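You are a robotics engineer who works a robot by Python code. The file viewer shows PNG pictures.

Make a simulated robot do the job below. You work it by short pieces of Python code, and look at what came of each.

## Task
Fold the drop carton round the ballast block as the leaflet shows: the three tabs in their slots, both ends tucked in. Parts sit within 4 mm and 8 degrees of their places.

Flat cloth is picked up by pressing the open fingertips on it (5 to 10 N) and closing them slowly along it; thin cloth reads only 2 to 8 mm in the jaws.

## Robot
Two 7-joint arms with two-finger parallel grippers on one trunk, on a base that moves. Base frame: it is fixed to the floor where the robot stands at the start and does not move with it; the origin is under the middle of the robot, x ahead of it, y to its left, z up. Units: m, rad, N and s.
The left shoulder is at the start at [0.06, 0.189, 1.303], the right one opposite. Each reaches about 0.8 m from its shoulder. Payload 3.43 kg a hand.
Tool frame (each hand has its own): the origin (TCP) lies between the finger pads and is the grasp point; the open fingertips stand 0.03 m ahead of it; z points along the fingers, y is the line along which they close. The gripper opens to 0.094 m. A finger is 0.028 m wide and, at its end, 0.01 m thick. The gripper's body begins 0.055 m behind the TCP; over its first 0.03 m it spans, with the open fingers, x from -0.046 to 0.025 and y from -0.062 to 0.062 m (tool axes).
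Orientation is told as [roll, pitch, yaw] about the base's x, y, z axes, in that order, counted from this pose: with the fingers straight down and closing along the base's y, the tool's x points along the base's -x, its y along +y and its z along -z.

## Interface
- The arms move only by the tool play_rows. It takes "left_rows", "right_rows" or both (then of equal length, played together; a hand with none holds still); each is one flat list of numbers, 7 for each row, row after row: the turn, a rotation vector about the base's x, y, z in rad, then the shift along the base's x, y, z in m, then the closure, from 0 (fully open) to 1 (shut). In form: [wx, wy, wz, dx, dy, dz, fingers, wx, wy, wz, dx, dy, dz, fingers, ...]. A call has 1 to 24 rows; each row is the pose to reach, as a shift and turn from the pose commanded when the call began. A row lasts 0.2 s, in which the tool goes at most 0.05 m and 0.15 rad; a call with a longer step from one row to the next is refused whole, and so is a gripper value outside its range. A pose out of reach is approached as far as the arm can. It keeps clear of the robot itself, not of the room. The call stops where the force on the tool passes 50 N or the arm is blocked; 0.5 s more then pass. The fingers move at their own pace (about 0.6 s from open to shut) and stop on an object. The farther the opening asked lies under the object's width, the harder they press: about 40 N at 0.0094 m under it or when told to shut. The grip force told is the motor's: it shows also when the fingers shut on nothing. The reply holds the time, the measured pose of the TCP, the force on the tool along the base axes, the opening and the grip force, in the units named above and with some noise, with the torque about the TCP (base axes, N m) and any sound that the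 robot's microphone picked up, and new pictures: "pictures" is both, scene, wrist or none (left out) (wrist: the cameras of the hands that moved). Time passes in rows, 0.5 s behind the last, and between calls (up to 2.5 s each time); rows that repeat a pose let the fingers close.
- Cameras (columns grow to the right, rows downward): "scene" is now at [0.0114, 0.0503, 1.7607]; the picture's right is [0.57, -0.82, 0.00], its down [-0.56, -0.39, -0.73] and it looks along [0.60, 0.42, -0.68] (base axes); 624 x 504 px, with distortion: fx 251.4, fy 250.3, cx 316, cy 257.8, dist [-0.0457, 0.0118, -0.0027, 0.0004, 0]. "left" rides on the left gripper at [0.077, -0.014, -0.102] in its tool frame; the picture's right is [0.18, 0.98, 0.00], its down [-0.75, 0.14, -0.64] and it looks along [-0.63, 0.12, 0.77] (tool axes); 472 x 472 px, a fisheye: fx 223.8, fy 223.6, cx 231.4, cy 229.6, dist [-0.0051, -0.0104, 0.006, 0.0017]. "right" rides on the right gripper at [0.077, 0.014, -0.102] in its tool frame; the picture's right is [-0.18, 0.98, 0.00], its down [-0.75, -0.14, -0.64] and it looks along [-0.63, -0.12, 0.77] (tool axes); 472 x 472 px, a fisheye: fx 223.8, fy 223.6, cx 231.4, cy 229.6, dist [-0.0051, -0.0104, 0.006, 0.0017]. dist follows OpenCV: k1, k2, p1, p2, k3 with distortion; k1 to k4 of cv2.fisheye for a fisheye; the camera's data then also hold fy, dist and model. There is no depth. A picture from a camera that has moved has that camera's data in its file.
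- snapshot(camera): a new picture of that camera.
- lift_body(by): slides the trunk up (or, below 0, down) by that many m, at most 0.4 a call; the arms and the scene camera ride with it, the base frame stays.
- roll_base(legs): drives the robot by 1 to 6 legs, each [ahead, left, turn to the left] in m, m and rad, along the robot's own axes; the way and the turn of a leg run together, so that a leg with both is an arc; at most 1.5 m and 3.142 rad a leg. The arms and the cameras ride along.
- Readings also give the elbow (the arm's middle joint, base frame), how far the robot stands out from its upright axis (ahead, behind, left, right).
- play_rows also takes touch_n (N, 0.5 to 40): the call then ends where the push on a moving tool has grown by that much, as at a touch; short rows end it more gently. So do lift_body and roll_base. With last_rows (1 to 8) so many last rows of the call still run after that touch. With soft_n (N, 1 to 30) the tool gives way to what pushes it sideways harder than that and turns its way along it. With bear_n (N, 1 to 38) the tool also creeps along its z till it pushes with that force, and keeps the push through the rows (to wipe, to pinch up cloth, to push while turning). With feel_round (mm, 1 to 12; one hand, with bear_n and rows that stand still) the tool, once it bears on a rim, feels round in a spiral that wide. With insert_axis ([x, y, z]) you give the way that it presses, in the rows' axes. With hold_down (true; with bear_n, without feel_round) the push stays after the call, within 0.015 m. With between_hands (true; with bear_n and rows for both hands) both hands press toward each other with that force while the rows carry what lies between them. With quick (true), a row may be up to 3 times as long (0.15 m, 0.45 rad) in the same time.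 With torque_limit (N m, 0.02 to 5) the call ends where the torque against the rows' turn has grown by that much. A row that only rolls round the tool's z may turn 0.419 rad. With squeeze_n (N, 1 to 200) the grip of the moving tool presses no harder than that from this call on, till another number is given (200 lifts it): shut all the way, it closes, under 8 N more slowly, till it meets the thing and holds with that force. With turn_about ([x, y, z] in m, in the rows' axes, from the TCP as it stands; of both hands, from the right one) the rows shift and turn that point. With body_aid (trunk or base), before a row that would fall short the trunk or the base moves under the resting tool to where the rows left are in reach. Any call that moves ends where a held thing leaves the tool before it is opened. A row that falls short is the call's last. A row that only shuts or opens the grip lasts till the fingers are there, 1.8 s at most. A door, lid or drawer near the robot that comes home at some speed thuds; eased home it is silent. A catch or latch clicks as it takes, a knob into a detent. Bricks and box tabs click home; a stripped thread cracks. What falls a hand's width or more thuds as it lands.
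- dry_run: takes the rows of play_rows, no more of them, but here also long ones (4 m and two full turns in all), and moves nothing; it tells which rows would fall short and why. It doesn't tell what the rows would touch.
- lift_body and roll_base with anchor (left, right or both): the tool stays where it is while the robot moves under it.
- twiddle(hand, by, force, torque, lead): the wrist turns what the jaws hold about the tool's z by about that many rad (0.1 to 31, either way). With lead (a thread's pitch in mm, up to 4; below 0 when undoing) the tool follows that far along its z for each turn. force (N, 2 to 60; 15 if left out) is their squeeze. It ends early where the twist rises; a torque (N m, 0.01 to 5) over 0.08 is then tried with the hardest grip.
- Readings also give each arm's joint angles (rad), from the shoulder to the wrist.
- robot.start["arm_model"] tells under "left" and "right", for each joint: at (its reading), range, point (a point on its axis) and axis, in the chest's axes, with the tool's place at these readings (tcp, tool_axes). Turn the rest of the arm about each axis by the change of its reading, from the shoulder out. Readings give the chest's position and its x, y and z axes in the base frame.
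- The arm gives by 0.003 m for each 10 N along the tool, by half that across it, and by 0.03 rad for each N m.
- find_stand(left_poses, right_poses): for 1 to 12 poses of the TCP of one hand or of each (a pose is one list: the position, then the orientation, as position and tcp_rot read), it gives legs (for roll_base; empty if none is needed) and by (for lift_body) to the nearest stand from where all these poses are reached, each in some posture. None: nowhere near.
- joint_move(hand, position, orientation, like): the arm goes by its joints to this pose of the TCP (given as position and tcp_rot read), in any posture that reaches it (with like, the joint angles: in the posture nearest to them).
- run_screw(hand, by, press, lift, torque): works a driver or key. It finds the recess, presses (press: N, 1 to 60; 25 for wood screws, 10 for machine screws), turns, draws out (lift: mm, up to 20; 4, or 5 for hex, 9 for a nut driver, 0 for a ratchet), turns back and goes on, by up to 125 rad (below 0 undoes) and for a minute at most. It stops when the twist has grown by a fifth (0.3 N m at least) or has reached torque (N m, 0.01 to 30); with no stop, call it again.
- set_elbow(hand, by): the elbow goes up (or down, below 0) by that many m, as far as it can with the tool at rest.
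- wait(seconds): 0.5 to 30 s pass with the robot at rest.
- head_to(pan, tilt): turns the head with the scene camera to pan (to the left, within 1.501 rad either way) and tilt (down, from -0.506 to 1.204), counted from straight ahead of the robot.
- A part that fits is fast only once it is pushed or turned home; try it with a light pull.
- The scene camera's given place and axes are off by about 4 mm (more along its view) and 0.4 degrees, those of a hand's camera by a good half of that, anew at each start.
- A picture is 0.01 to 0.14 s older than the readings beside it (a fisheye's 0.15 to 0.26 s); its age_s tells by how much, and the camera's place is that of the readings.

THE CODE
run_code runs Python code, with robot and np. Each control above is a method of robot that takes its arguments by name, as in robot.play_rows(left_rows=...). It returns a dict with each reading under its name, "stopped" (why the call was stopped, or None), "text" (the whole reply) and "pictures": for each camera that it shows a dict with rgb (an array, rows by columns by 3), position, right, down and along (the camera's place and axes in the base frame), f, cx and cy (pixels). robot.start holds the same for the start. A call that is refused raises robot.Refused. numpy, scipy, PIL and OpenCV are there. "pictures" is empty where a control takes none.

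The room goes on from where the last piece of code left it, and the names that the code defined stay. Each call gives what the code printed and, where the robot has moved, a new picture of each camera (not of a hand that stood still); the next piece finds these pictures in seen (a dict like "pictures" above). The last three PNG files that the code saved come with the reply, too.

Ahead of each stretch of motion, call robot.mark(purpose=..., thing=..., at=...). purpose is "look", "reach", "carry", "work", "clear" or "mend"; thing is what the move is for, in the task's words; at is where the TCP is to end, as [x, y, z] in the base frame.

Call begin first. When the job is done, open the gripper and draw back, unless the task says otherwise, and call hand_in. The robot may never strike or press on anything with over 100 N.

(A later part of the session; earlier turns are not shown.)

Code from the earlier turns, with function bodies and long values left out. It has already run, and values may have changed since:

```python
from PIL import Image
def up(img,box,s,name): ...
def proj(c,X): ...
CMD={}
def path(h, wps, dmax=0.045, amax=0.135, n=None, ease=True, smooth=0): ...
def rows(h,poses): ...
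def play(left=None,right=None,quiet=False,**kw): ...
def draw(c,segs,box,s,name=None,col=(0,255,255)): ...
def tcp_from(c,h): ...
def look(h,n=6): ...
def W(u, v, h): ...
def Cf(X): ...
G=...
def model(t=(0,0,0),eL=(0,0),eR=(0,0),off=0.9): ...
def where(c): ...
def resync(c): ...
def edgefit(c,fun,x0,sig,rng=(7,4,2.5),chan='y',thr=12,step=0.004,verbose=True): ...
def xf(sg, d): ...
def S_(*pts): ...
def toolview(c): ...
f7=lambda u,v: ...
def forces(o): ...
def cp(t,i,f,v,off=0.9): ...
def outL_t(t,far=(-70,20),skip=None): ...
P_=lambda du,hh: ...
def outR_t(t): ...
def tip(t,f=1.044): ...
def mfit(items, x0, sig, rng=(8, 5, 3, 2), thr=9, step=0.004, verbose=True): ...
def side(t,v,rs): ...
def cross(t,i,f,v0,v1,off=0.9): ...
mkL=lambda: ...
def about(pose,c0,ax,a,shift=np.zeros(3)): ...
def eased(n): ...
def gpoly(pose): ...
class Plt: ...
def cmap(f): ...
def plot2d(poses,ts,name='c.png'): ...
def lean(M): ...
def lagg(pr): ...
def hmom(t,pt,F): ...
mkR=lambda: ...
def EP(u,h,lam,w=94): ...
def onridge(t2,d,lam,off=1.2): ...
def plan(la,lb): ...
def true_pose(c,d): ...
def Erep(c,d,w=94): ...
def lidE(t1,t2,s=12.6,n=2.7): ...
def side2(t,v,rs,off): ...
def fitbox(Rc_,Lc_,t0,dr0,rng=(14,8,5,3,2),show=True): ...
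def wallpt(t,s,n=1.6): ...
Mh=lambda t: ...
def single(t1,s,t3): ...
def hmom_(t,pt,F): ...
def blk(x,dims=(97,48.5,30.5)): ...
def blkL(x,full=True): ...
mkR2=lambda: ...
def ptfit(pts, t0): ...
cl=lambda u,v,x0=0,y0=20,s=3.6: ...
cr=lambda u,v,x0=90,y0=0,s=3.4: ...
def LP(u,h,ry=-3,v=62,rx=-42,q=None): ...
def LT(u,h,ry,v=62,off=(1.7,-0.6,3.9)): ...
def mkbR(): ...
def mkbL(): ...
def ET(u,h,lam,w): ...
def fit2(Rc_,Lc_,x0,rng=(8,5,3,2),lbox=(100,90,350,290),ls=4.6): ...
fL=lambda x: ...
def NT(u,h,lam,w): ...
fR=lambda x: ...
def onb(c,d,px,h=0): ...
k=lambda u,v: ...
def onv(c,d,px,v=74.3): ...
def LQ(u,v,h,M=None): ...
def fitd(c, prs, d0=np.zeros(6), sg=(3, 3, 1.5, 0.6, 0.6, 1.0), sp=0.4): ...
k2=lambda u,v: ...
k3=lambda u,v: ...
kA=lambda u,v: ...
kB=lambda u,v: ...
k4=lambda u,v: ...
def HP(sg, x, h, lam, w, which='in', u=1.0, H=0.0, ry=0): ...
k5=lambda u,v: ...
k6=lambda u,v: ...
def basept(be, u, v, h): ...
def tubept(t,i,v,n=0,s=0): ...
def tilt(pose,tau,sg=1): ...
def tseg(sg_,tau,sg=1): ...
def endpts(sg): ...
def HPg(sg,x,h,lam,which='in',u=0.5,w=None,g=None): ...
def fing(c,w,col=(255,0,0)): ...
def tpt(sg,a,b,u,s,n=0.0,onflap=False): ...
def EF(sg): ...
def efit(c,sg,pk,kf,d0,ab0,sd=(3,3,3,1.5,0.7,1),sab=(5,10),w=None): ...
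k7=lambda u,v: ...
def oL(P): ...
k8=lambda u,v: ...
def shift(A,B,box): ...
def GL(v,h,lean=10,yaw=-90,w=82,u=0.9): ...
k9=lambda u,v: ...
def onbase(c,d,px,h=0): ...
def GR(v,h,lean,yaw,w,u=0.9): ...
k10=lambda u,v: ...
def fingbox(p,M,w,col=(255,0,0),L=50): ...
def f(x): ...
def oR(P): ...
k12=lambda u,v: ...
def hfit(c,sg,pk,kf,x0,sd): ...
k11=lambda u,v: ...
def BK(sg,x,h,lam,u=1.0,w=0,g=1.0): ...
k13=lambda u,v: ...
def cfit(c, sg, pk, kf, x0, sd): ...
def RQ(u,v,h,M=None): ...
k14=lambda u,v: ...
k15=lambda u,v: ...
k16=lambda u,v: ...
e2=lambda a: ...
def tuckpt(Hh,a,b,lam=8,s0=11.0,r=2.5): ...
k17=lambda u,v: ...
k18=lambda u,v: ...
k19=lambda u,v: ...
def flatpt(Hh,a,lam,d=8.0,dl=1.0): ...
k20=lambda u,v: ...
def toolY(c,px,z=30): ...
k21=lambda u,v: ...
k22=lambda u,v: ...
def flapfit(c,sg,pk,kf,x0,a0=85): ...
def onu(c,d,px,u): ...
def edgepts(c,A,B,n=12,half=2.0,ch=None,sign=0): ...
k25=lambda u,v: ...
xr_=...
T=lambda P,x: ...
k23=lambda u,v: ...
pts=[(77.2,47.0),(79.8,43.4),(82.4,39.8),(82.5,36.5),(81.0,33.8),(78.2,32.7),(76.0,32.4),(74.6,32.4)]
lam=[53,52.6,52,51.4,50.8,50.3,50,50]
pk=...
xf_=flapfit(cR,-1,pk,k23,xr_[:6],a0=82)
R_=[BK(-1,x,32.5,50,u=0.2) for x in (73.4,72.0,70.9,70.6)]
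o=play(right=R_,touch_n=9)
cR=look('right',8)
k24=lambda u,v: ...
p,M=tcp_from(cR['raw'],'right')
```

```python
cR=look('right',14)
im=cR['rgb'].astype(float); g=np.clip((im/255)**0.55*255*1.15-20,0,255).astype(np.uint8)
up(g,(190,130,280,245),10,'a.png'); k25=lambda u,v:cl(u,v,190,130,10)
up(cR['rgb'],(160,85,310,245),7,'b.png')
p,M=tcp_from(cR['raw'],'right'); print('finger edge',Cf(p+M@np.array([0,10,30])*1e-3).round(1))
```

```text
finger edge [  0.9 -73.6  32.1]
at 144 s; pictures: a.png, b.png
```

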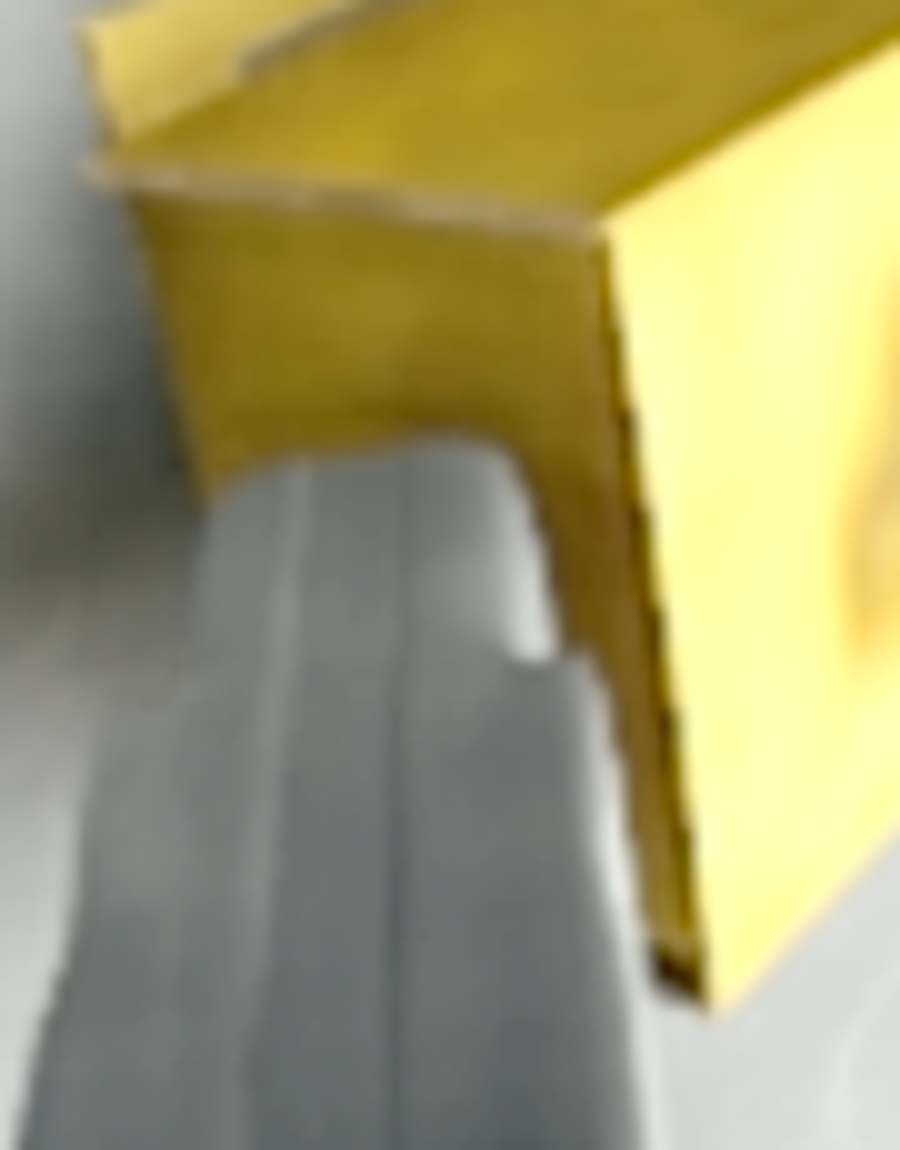

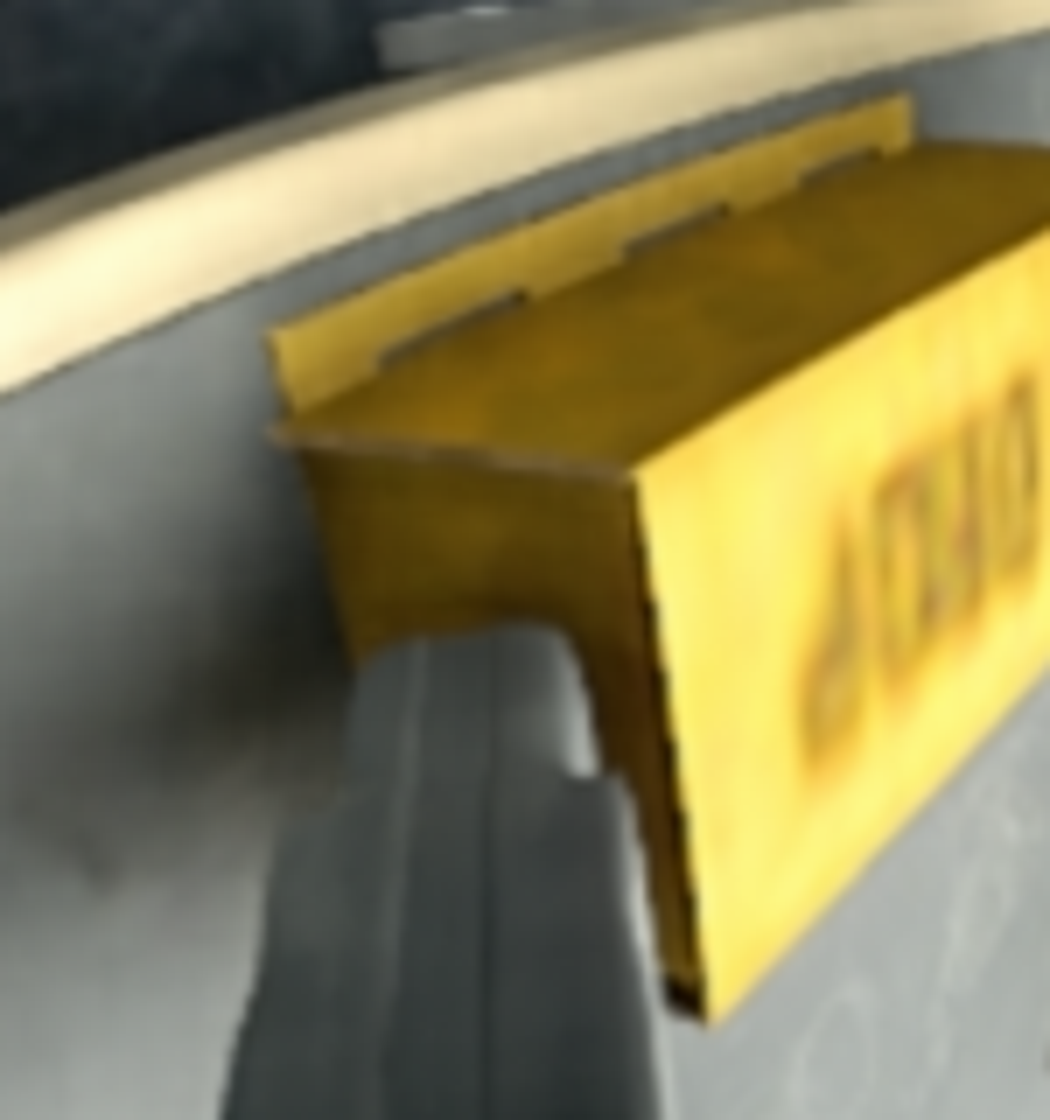

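```python
def cv(px): q=k25(*px); return tuple((q-[160,85]+.5)*7-.5)
pk=dict(lipN=(268,334),lipF=(910,93),s1=(378,360),s2=(528,292),s3=(622,250),foot=(272,430),ridge=(635,472),back=(711,1022),k1=cv((583,238)),k2=cv((672,940)))
xg_=flapfit(cR,-1,pk,k24,xf_[:6],a0=88)
print('hinge',T((1,-70.2,-0.9),xg_),'crease',T(tpt(-1,xg_[6],176-xg_[6],1,0,0),xg_),'lid edge',T((1,-74.3,46),xg_))
cg=dict(cR); cg['rgb']=g
sg=[]
for a_,col in ((84,(255,0,0)),(90,(0,255,255))):
    sg+=[s_[:2]+(col,) for s_ in xf([(W(*tpt(-1,a_,176-a_,-27,-0.5,-1)),W(*tpt(-1,a_,176-a_,29,-0.5,-1)))],xg_[:6])]
draw(cg,sg,(190,130,280,245),10,'a.png');
```

```text
d [-1.5  1.  -2.2  0.6  0.8  0.2] a 87.4 sd 0.4 shear 0.2 res [ 1.2 -0.4 -0.2 -0.7  0.1  0.5 -0.6  0.4  0.1  0.1  0.1  0.2  0.1 -0.1 -0.9  0.2 -0.6 -0.7  0.7  0.5]
hinge [ -0.3 -69.2  -3.9] crease [  0.3 -71.6  38.4] lid edge [  0.4 -73.8  43. ]
at 144 s; pictures: a.png
```

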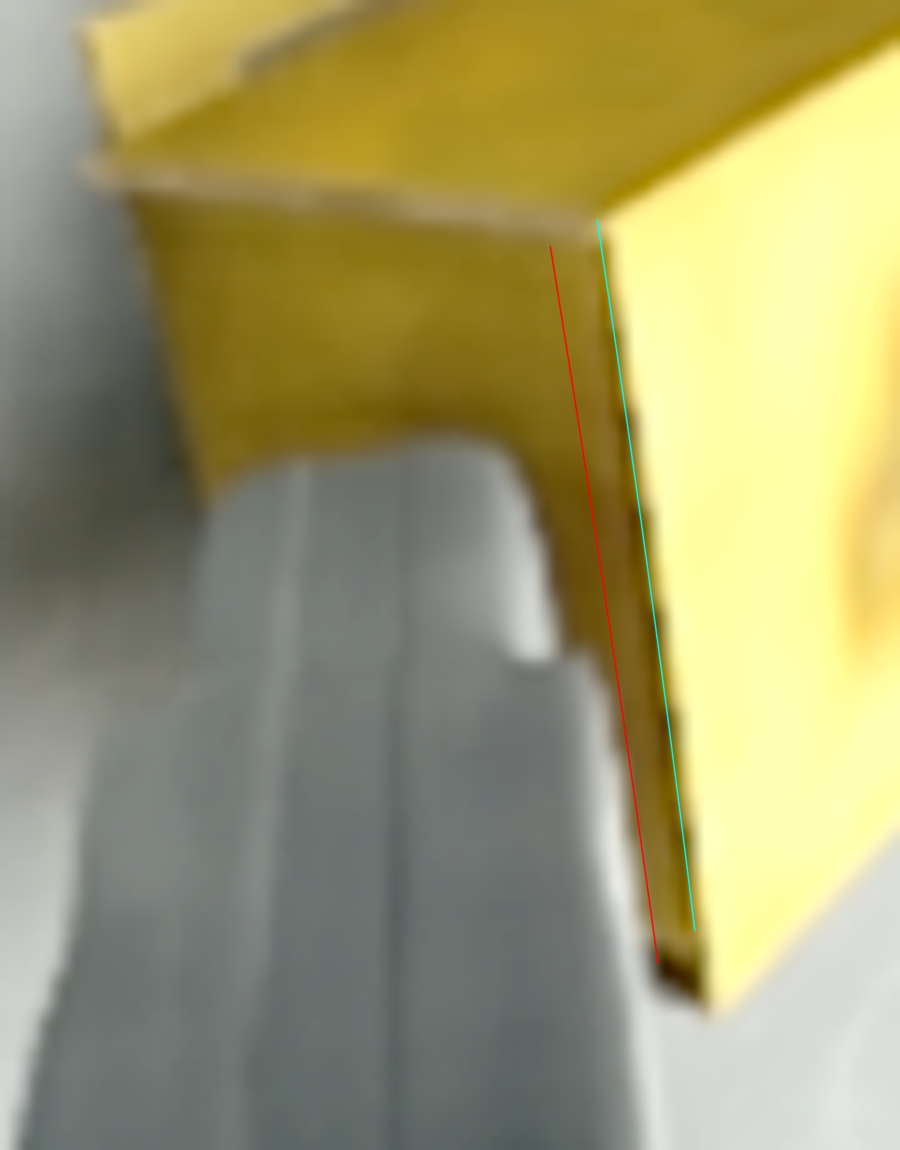

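```python
R_=[BK(-1,x,32.6,50,u=0.2) for x in (69.6,68.9)]
robot.mark(purpose="work",thing="drop carton",at=[float(v) for v in R_[-1][0]])
o=play(right=R_,touch_n=9); forces(o)
cR=look('right',14)
im=cR['rgb'].astype(float); g=np.clip((im/255)**0.55*255*1.15-20,0,255).astype(np.uint8)
up(g,(190,130,280,245),10,'a.png')
up(cR['rgb'],(160,85,310,245),7,'b.png')
p,M=tcp_from(cR['raw'],'right'); print('finger edge',Cf(p+M@np.array([0,10,30])*1e-3).round(1))
```

```text
t 144.7 stopped: None
  right p [0.5624 0.1929 0.8664] rpy [0.877 0.002 0.139] F [0.7, -2.5, 1.4] M [0.0, -0.01, 0.0] w 0.0002 gf 29.4
  > right joints allow a turn about the tool's z of: [4.538, -1.745]
left F [-0.37  3.08 10.  ] mean None M [-0.03  0.07  0.  ]
right F [ 0.34 -2.57  1.4 ] mean None M [-0.   -0.01  0.  ]
finger edge [ -0.2 -70.4  31.4]
at 145 s; pictures: scene, a.png, b.png
```

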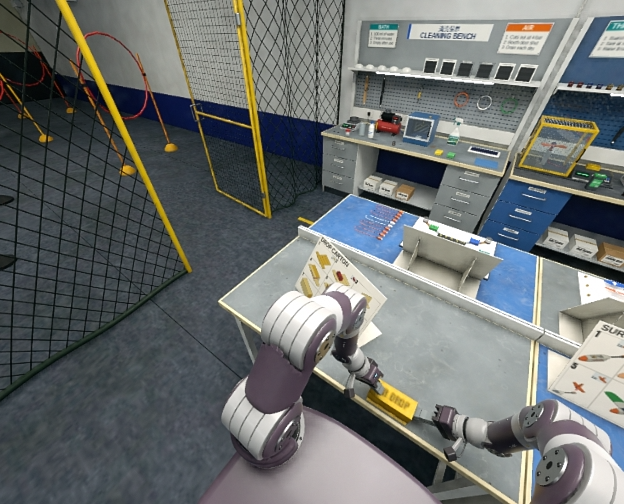

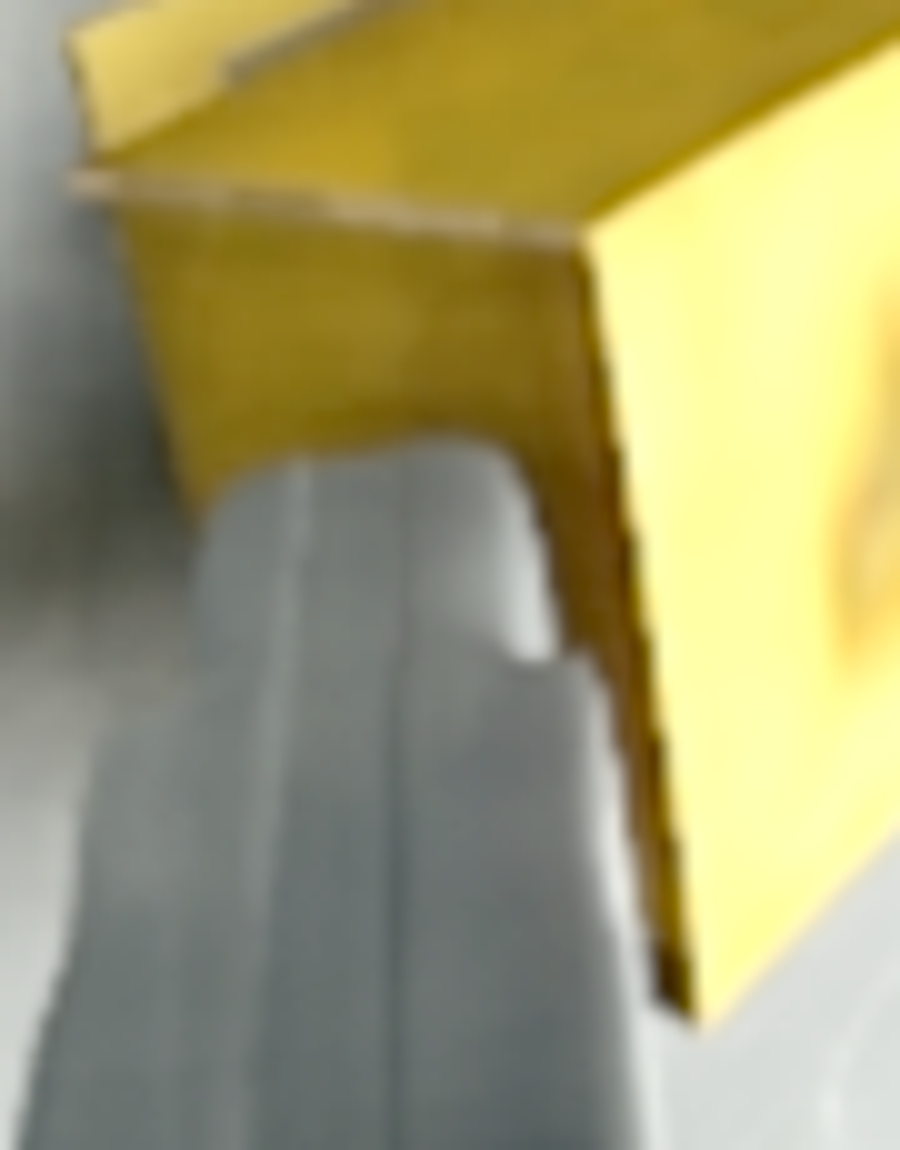

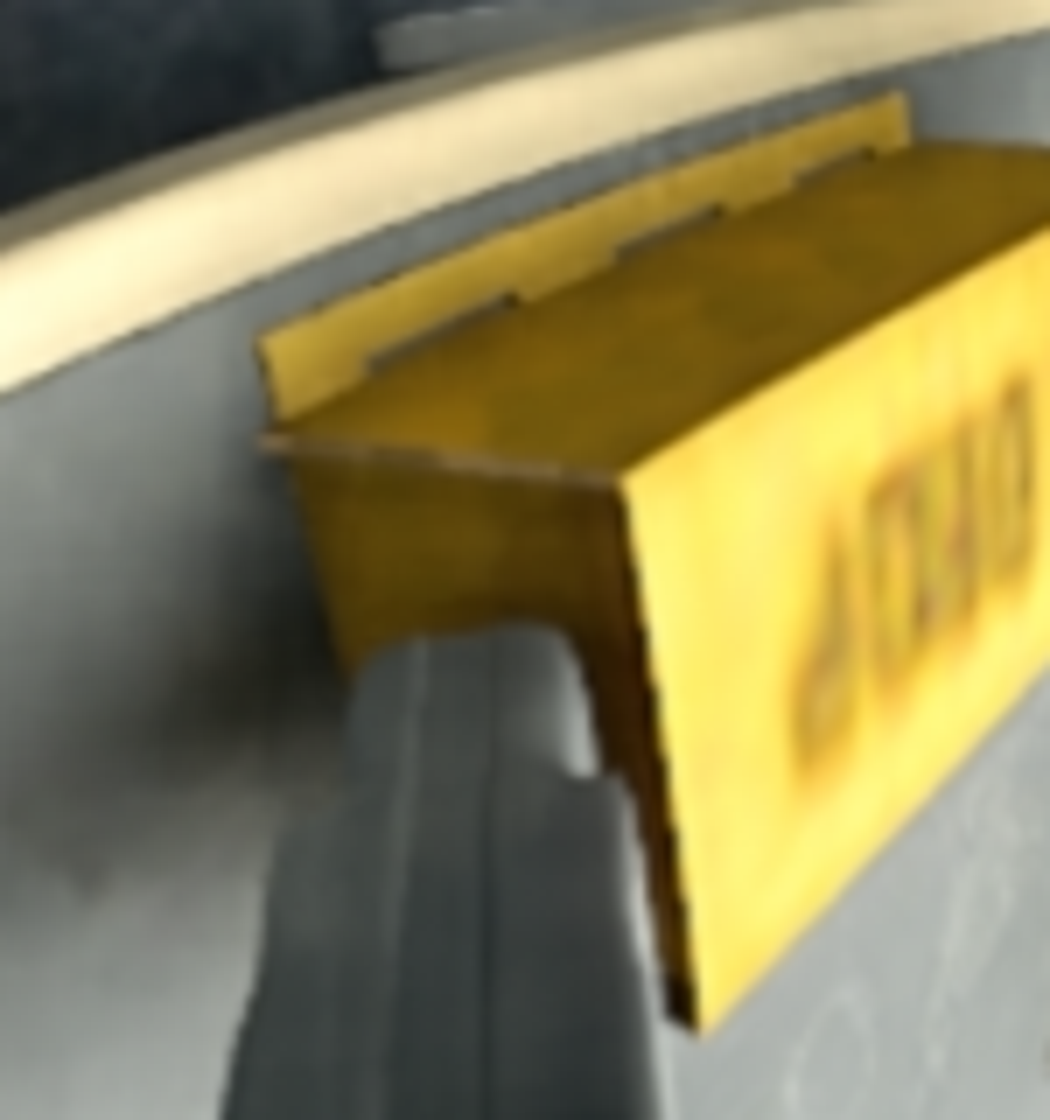

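```python
MLq=CMD['left'][1]
pr=path('right',[BK(-1,80,33.5,50,u=0.2),BK(-1,100,43,50,u=0.2),BK(-1,112,58,50,u=0.2)],n=9,smooth=1)
pl=path('left',[LQ(-20.3,51,56,MLq),LQ(-19,75,68,MLq),LQ(-14,118,72,MLq)],n=9,smooth=1)
print([tuple(Cf(q[0]).round(0)) for q in pl]); print([tuple(Cf(q[0]).round(0)) for q in pr])
robot.mark(purpose="clear",thing="drop carton",at=[float(v) for v in pr[-1][0]])
o=play(left=pl,right=pr); forces(o)
print([l for l in o['text'].split('\n') if 'sound' in l.lower() or 'heard' in l.lower()])
cR=look('right',12); cL=look('left',12)
up(cR['rgb'],(180,90,340,250),6,'a.png'); up(cL['rgb'],(110,80,290,260),6,'b.png')
```

```text
[(np.float64(-11.0), np.float64(60.0), np.float64(78.0)), (np.float64(-11.0), np.float64(63.0), np.float64(85.0)), (np.float64(-11.0), np.float64(70.0), np.float64(92.0)), (np.float64(-10.0), np.float64(80.0), np.float64(97.0)), (np.float64(-9.0), np.float64(91.0), np.float64(100.0)), (np.float64(-8.0), np.float64(103.0), np.float64(102.0)), (np.float64(-7.0), np.float64(114.0), np.float64(103.0)), (np.float64(-6.0), np.float64(123.0), np.float64(104.0)), (np.float64(-5.0), np.float64(128.0), np.float64(104.0))]
[(np.float64(0.0), np.float64(-101.0), np.float64(44.0)), (np.float64(0.0), np.float64(-107.0), np.float64(45.0)), (np.float64(0.0), np.float64(-113.0), np.float64(47.0)), (np.float64(0.0), np.float64(-120.0), np.float64(50.0)), (np.float64(0.0), np.float64(-126.0), np.float64(54.0)), (np.float64(0.0), np.float64(-132.0), np.float64(58.0)), (np.float64(0.0), np.float64(-136.0), np.float64(63.0)), (np.float64(0.0), np.float64(-140.0), np.float64(67.0)), (np.float64(0.0), np.float64(-141.0), np.float64(70.0))]
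t 146.9 stopped: None
  left p [0.5239 0.4159 0.9259] rpy [-0.636 -0.171  0.118] F [-0.4, 0.4, 0.0] M [0.01, 0.03, -0.01] w 0.0 gf 30.9
  right p [0.5665 0.1512 0.892 ] rpy [0.877 0.004 0.141] F [-0.3, 0.1, -0.7] M [0.02, 0.01, 0.0] w 0.0002 gf 29.2
  > left joints allow a turn about the tool's z of: [1.571, -5.061]
  > right joints allow a turn about the tool's z of: [4.538, -1.571]
left F [-0.34  0.45  0.  ] mean None M [ 0.01  0.03 -0.01]
right F [-0.28  0.14 -0.7 ] mean None M [0.02 0.01 0.  ]
[]
at 147 s; pictures: scene, right, left, a.png, b.png
```

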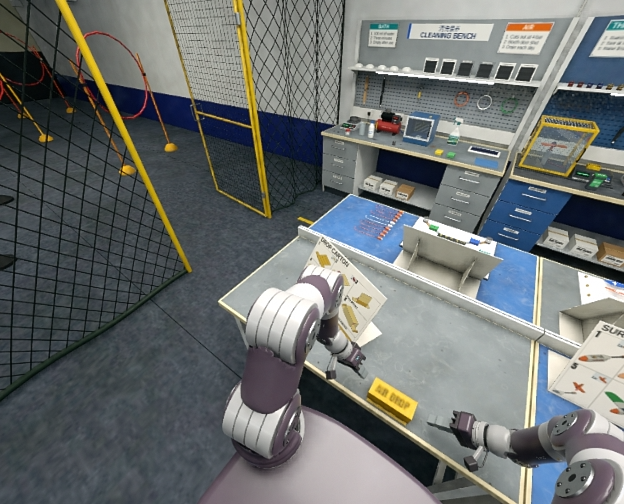

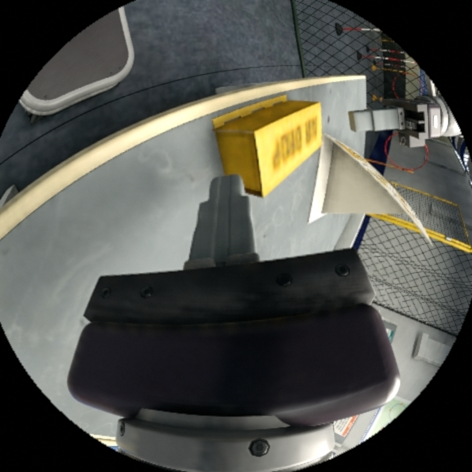

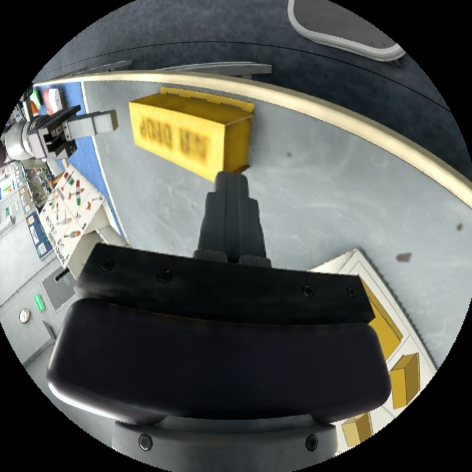

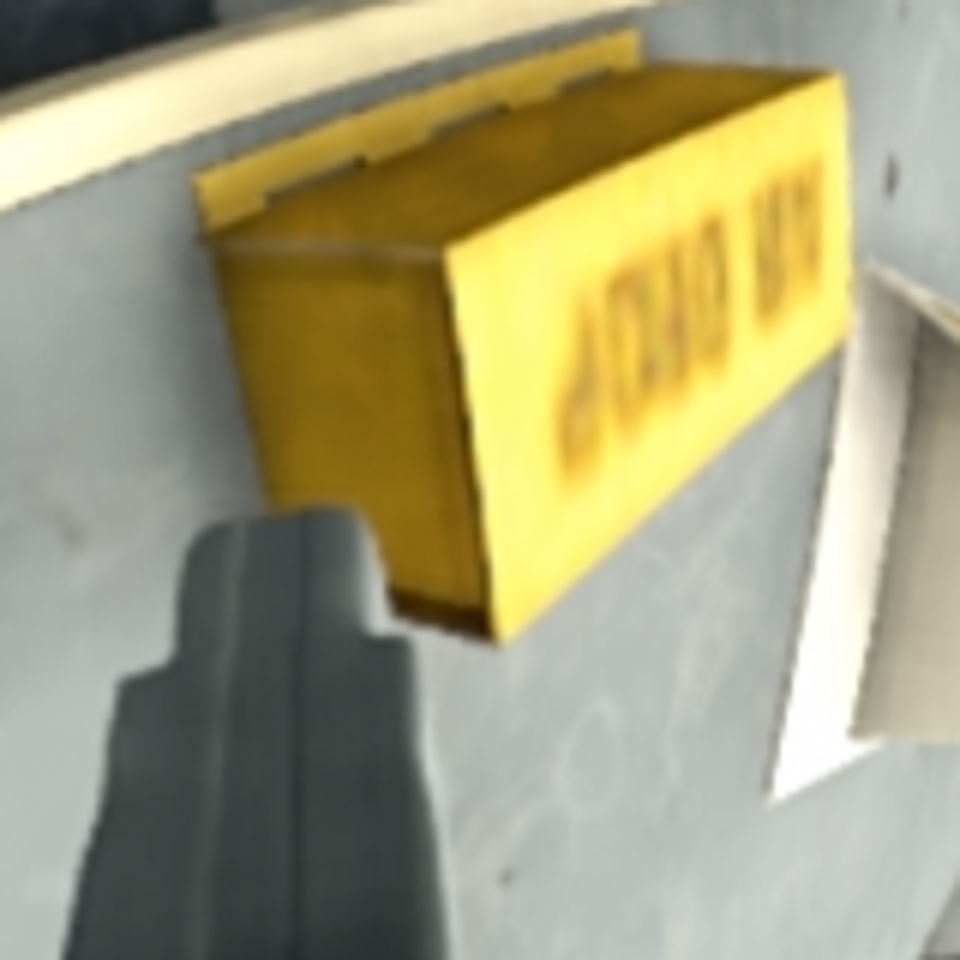

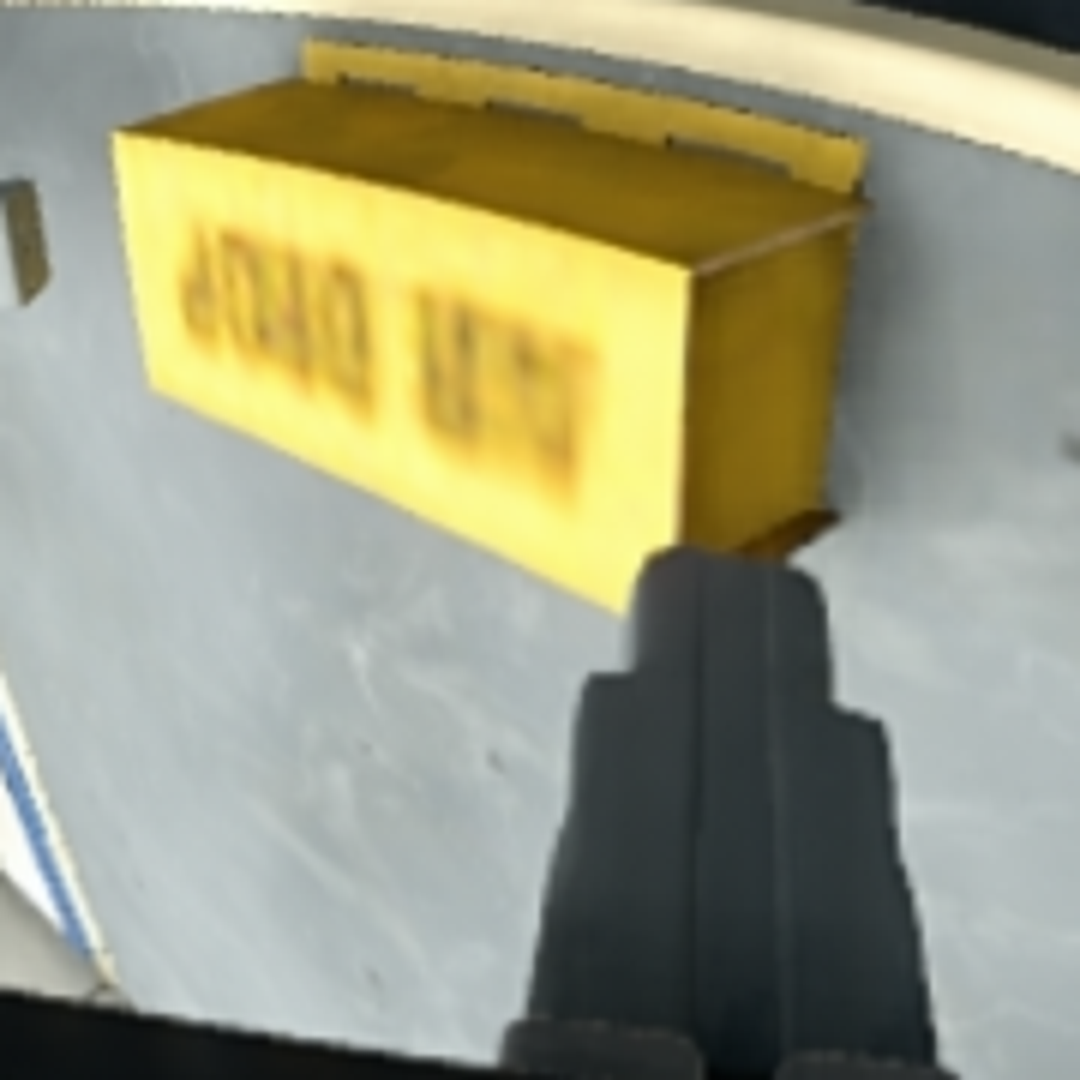

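```python
kR=lambda u,v:cl(u,v,180,90,6); kL=lambda u,v:cl(u,v,110,80,6)
pk=dict(lipN=(193,180),lipF=(637,27),s1=(263,198),s2=(368,158),s3=(430,130),foot=(198,238),ridge=(446,250),back=(500,648))
xR=flapfit(cR,-1,pk,kR,xg_[:6],a0=89)
pk=dict(lipN=(868,143),lipF=(305,40),s1=(797,167),s2=(667,135),s3=(583,120),foot=(872,202),ridge=(692,270))
xL=flapfit(cL,1,pk,kL,np.zeros(6),a0=94)
def enh(c):
    d=dict(c); d['rgb']=np.clip((c['rgb']/255)**0.55*255*1.15-20,0,255).astype(np.uint8); return d
def fl(sgn,x,angs):
    out=[]
    for a_,col in angs:
        P=[W(*tpt(sgn,a_,176-a_,-27,-0.5,-1)),W(*tpt(sgn,a_,176-a_,29,-0.5,-1)),W(29,sgn*71.1,-0.9)]
        out+=xf([(P[0],P[1],col),(P[1],P[2],col)],x[:6])
    return out
a=draw(enh(cR),fl(-1,xR,((82,(255,0,0)),(90,(0,255,255)))),(205,120,275,205),11)
b=draw(enh(cR),[],(205,120,275,205),11)
Image.fromarray(np.hstack([a,b])).save('a.png')
a=draw(enh(cL),fl(1,xL,((98,(255,0,0)),(90,(0,255,255)))),(205,100,265,190),11)
b=draw(enh(cL),[],(205,100,265,190),11)
Image.fromarray(np.hstack([a,b])).save('b.png')
cS=look('scene',8); up(cS['rgb'],(290,225,430,435),5,'c.png')
```

```text
d [-1.4  1.  -0.7  0.5  0.3  0.2] a 89.0 sd 15.0 shear 0.4 res [ 0.8 -1.1  0.1 -0.5  0.4  0.4 -0.9  0.3  0.2  0.5 -0.5  0.5  0.1  0.  -0.3 -0.1]
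d [-1.3  0.8 -0.2 -0.2  0.1 -0.1] a 94.0 sd 15.0 shear 0.8 res [-0.7 -0.7 -0.2 -0.3 -0.9  0.4  0.7  0.7  0.2  0.   1.   0.1 -0.1 -0.1]
at 147 s; pictures: a.png, b.png, c.png
```

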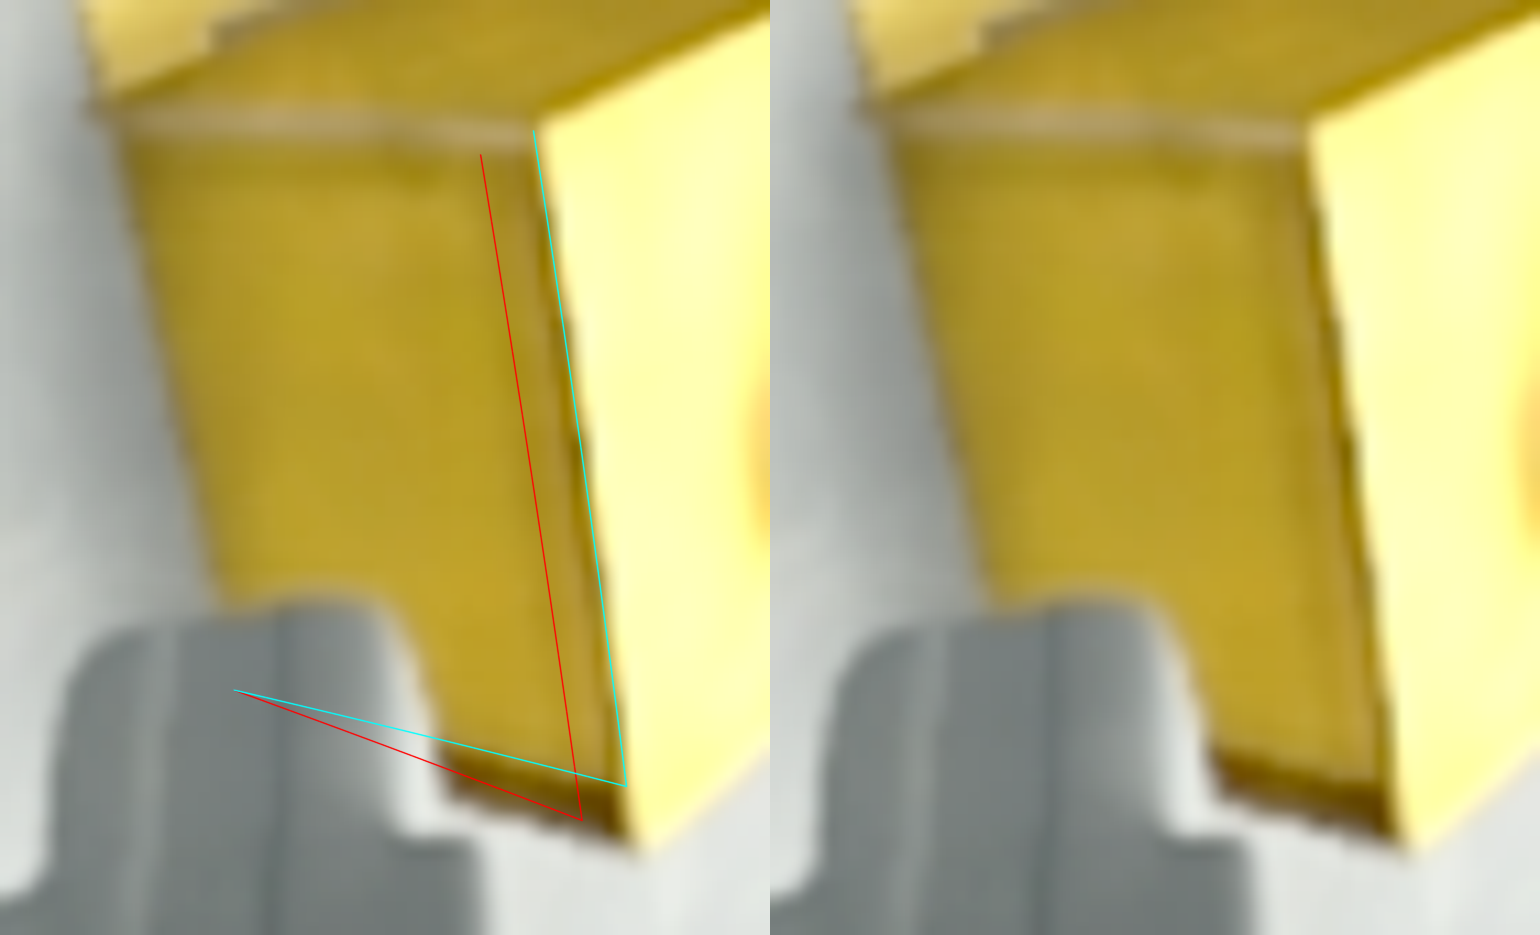

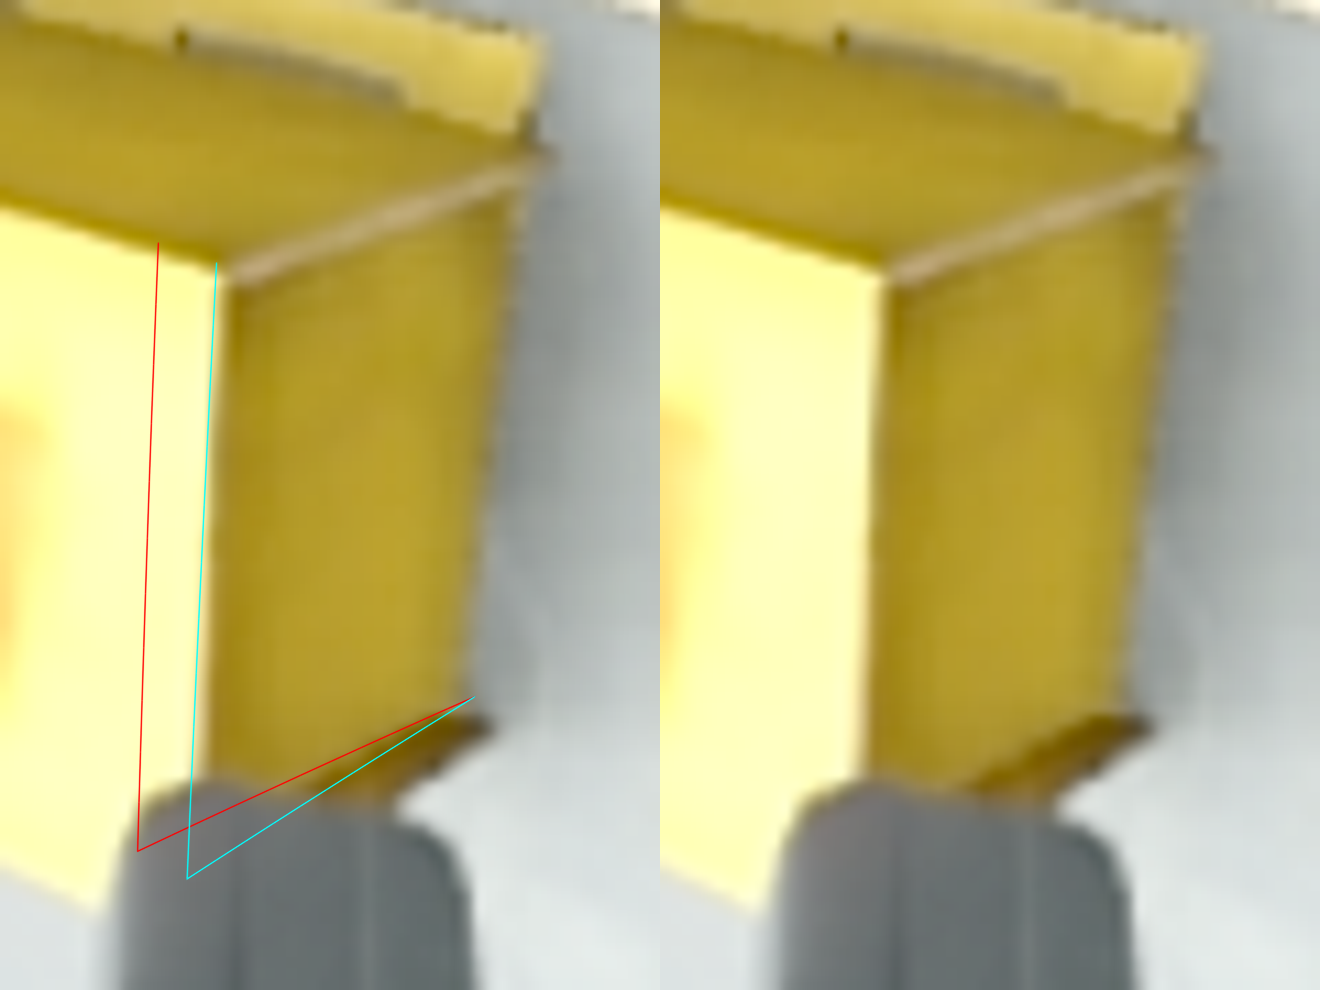

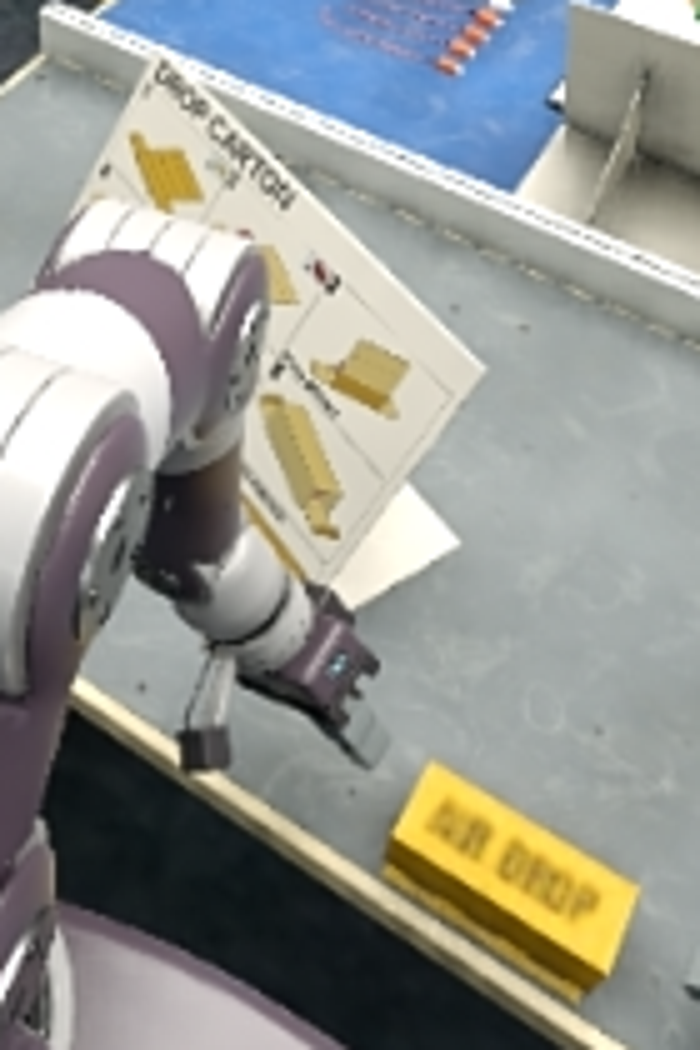

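```python
pl=path('left',[(W(-12,150,140),None,0.5),(W(-25,165,185),None,0.0)],n=7,smooth=1)
pr=path('right',[(W(-5,-170,115),None,0.6),(W(-20,-195,170),None,0.0)],n=7,smooth=1)
print(robot.dry_run(left_rows=rows('left',pl),right_rows=rows('right',pr))['text'][:400])
robot.mark(purpose="clear",thing="drop carton",at=[float(v) for v in pr[-1][0]])
o=play(left=pl,right=pr); forces(o)
cR=look('right',14); cL=look('left',14)
for c,nm in ((cR,'a.png'),(cL,'b.png')):
    q=proj(c,np.array([W(u,v,h) for u in(-38,33) for v in(-75,75) for h in(0,46)])); x0,y0=(q.min(0)-10).astype(int); x1,y1=(q.max(0)+10).astype(int); print(nm,x0,y0,x1,y1)
    up(c['rgb'],(x0,y0,x1,y1),10,nm)
```

```text
every row is in reach
t 148.8 stopped: None
  left p [0.4987 0.4498 1.0069] rpy [-0.633 -0.177  0.119] F [-0.6, 0.1, -0.3] M [0.04, -0.05, -0.03] w 0.0938 gf 0.1
  right p [0.555  0.0962 0.9912] rpy [0.873 0.    0.143] F [-0.3, -0.3, -0.2] M [-0.04, 0.01, -0.02] w 0.0938 gf 0.1
  > left joints allow a turn about the tool's z of: [1.571, -4.887]
  > right joints allow a turn about the tool's z of: [4.538, -1.571]
left F [-0.58  0.18 -0.3 ] mean None M [ 0.03 -0.06 -0.03]
right F [-0.34 -0.25 -0.2 ] mean None M [-0.04  0.02 -0.02]
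a.png 179 91 290 185
b.png 151 77 273 171
at 149 s; pictures: scene, right, left, a.png, b.png
```

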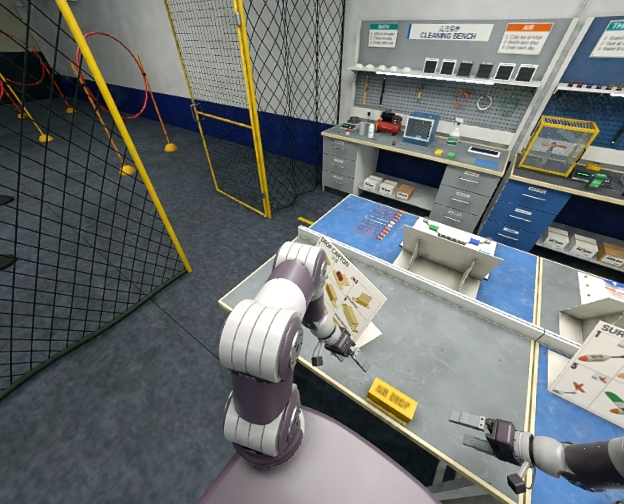

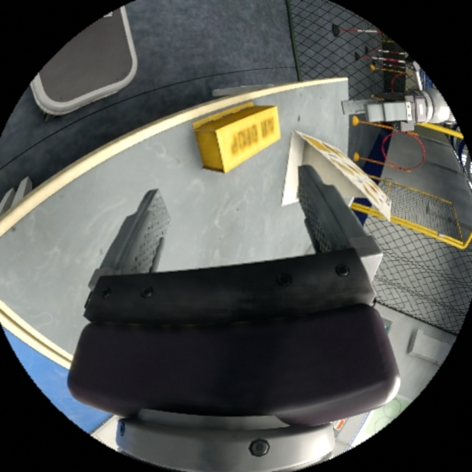

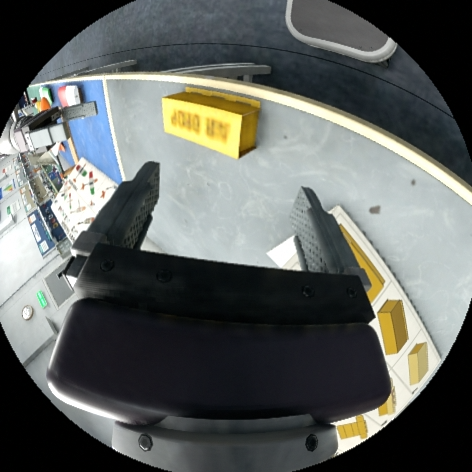

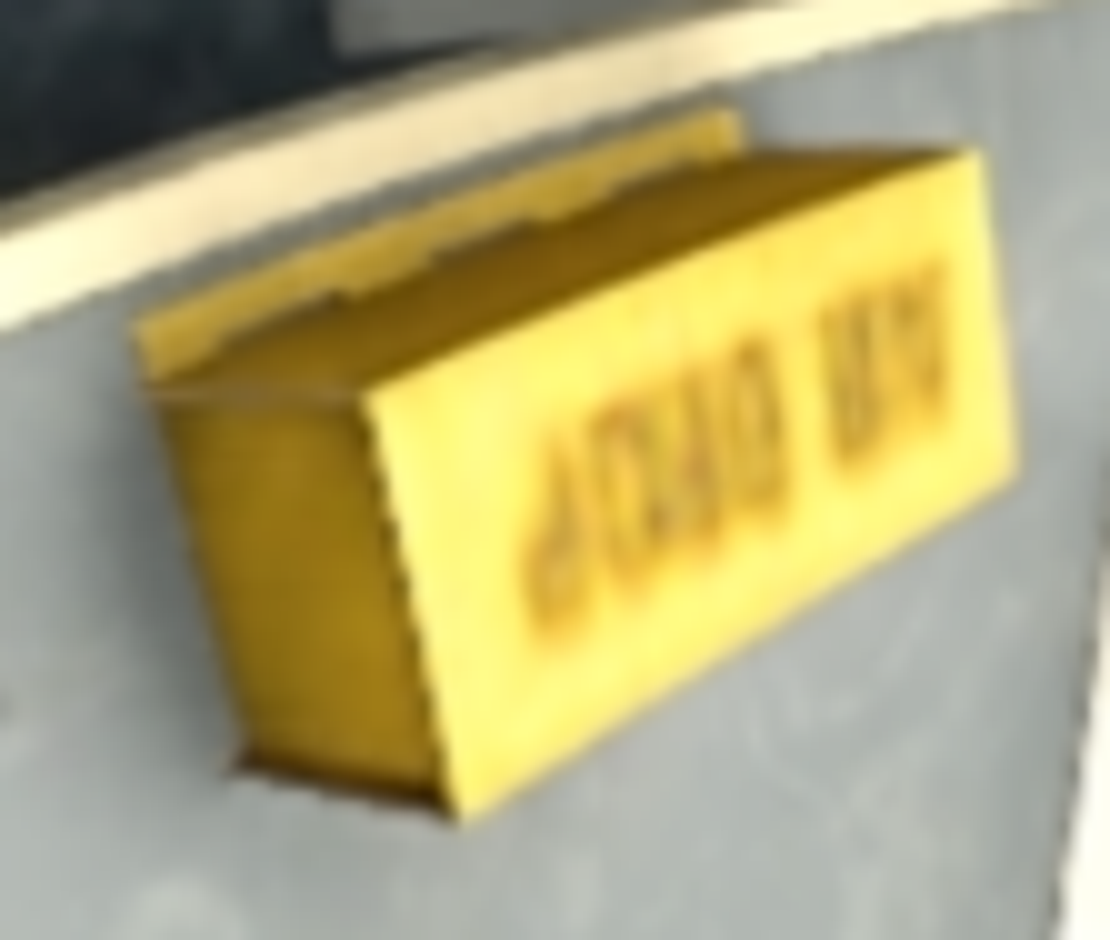

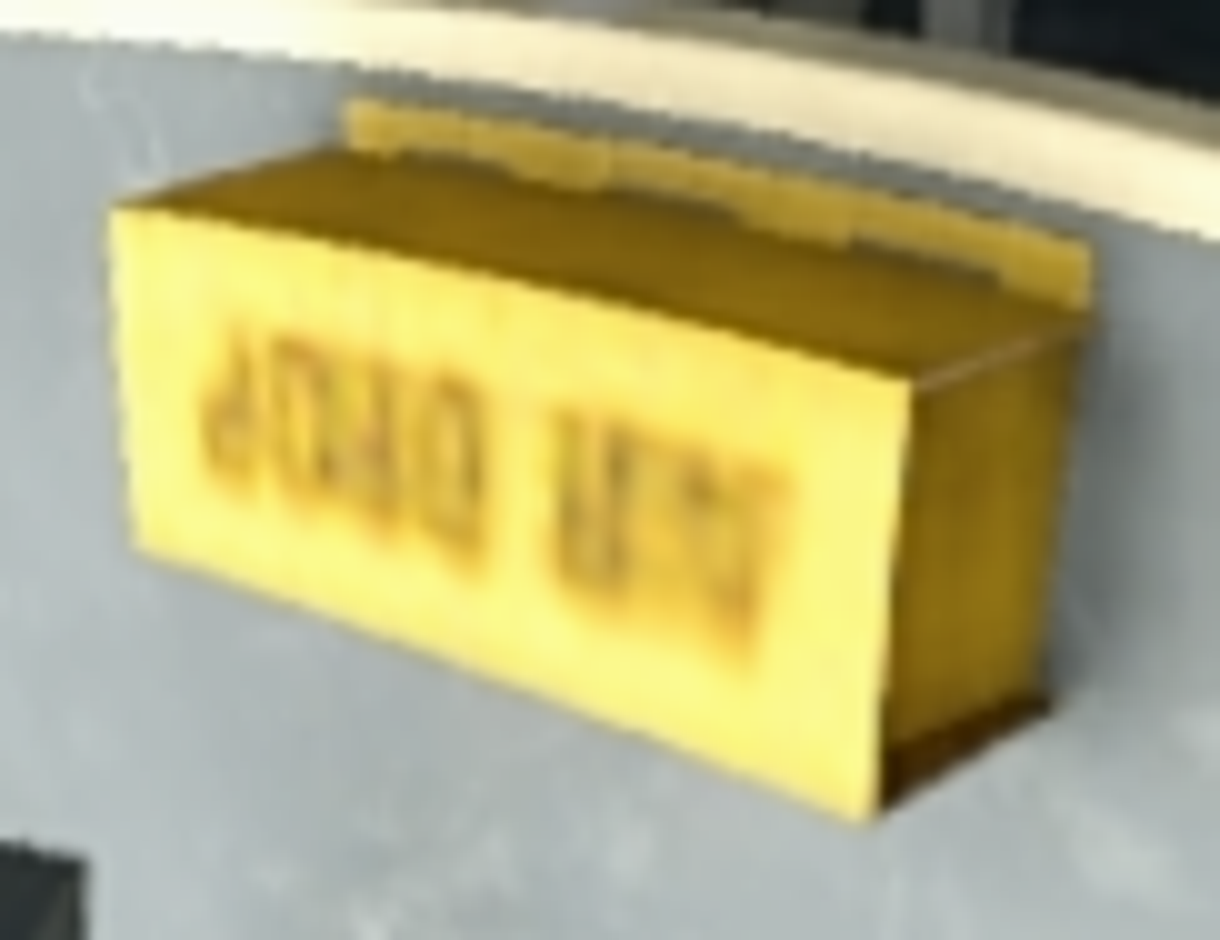

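```python
o=robot.wait(seconds=4); print([l for l in o['text'].split('\n') if 'sound' in l.lower() or 'heard' in l.lower()])
cR2=look('right',14); cL2=look('left',14)
kL=lambda u,v:cl(u,v,151,77,10)
pk=dict(lipN=(1095,245),lipF=(345,100),s1=(1000,273),s2=(852,238),foot=(1100,318),ridge=(913,382),back=(875,826))
xL=flapfit(cL,1,pk,kL,np.zeros(6),a0=94)
a=draw(enh(cL2),fl(1,xL,((98,(255,0,0)),(90,(0,255,255)))),(228,100,268,166),14); b=draw(enh(cL2),[],(228,100,268,166),14)
Image.fromarray(np.hstack([a,b])).save('a.png')
a=draw(cR,[],(179,91,290,185),6); b=draw(cR2,[],(179,91,290,185),6); c_=draw(cL,[],(156,77,267,171),6); d_=draw(cL2,[],(156,77,267,171),6)
Image.fromarray(np.vstack([np.hstack([a,b]),np.hstack([c_,d_])])).save('b.png')
```

```text
[]
d [-2.2 -1.3 -0.4 -0.4  0.1  0.1] a 94.0 sd 15.0 shear 0.5 res [-0.4 -0.3  0.  -0.1  0.2  0.5 -0.1  0.3  0.8 -0.1 -0.3 -0.1 -0.1 -0.1]
at 153 s; pictures: scene, a.png, b.png
```

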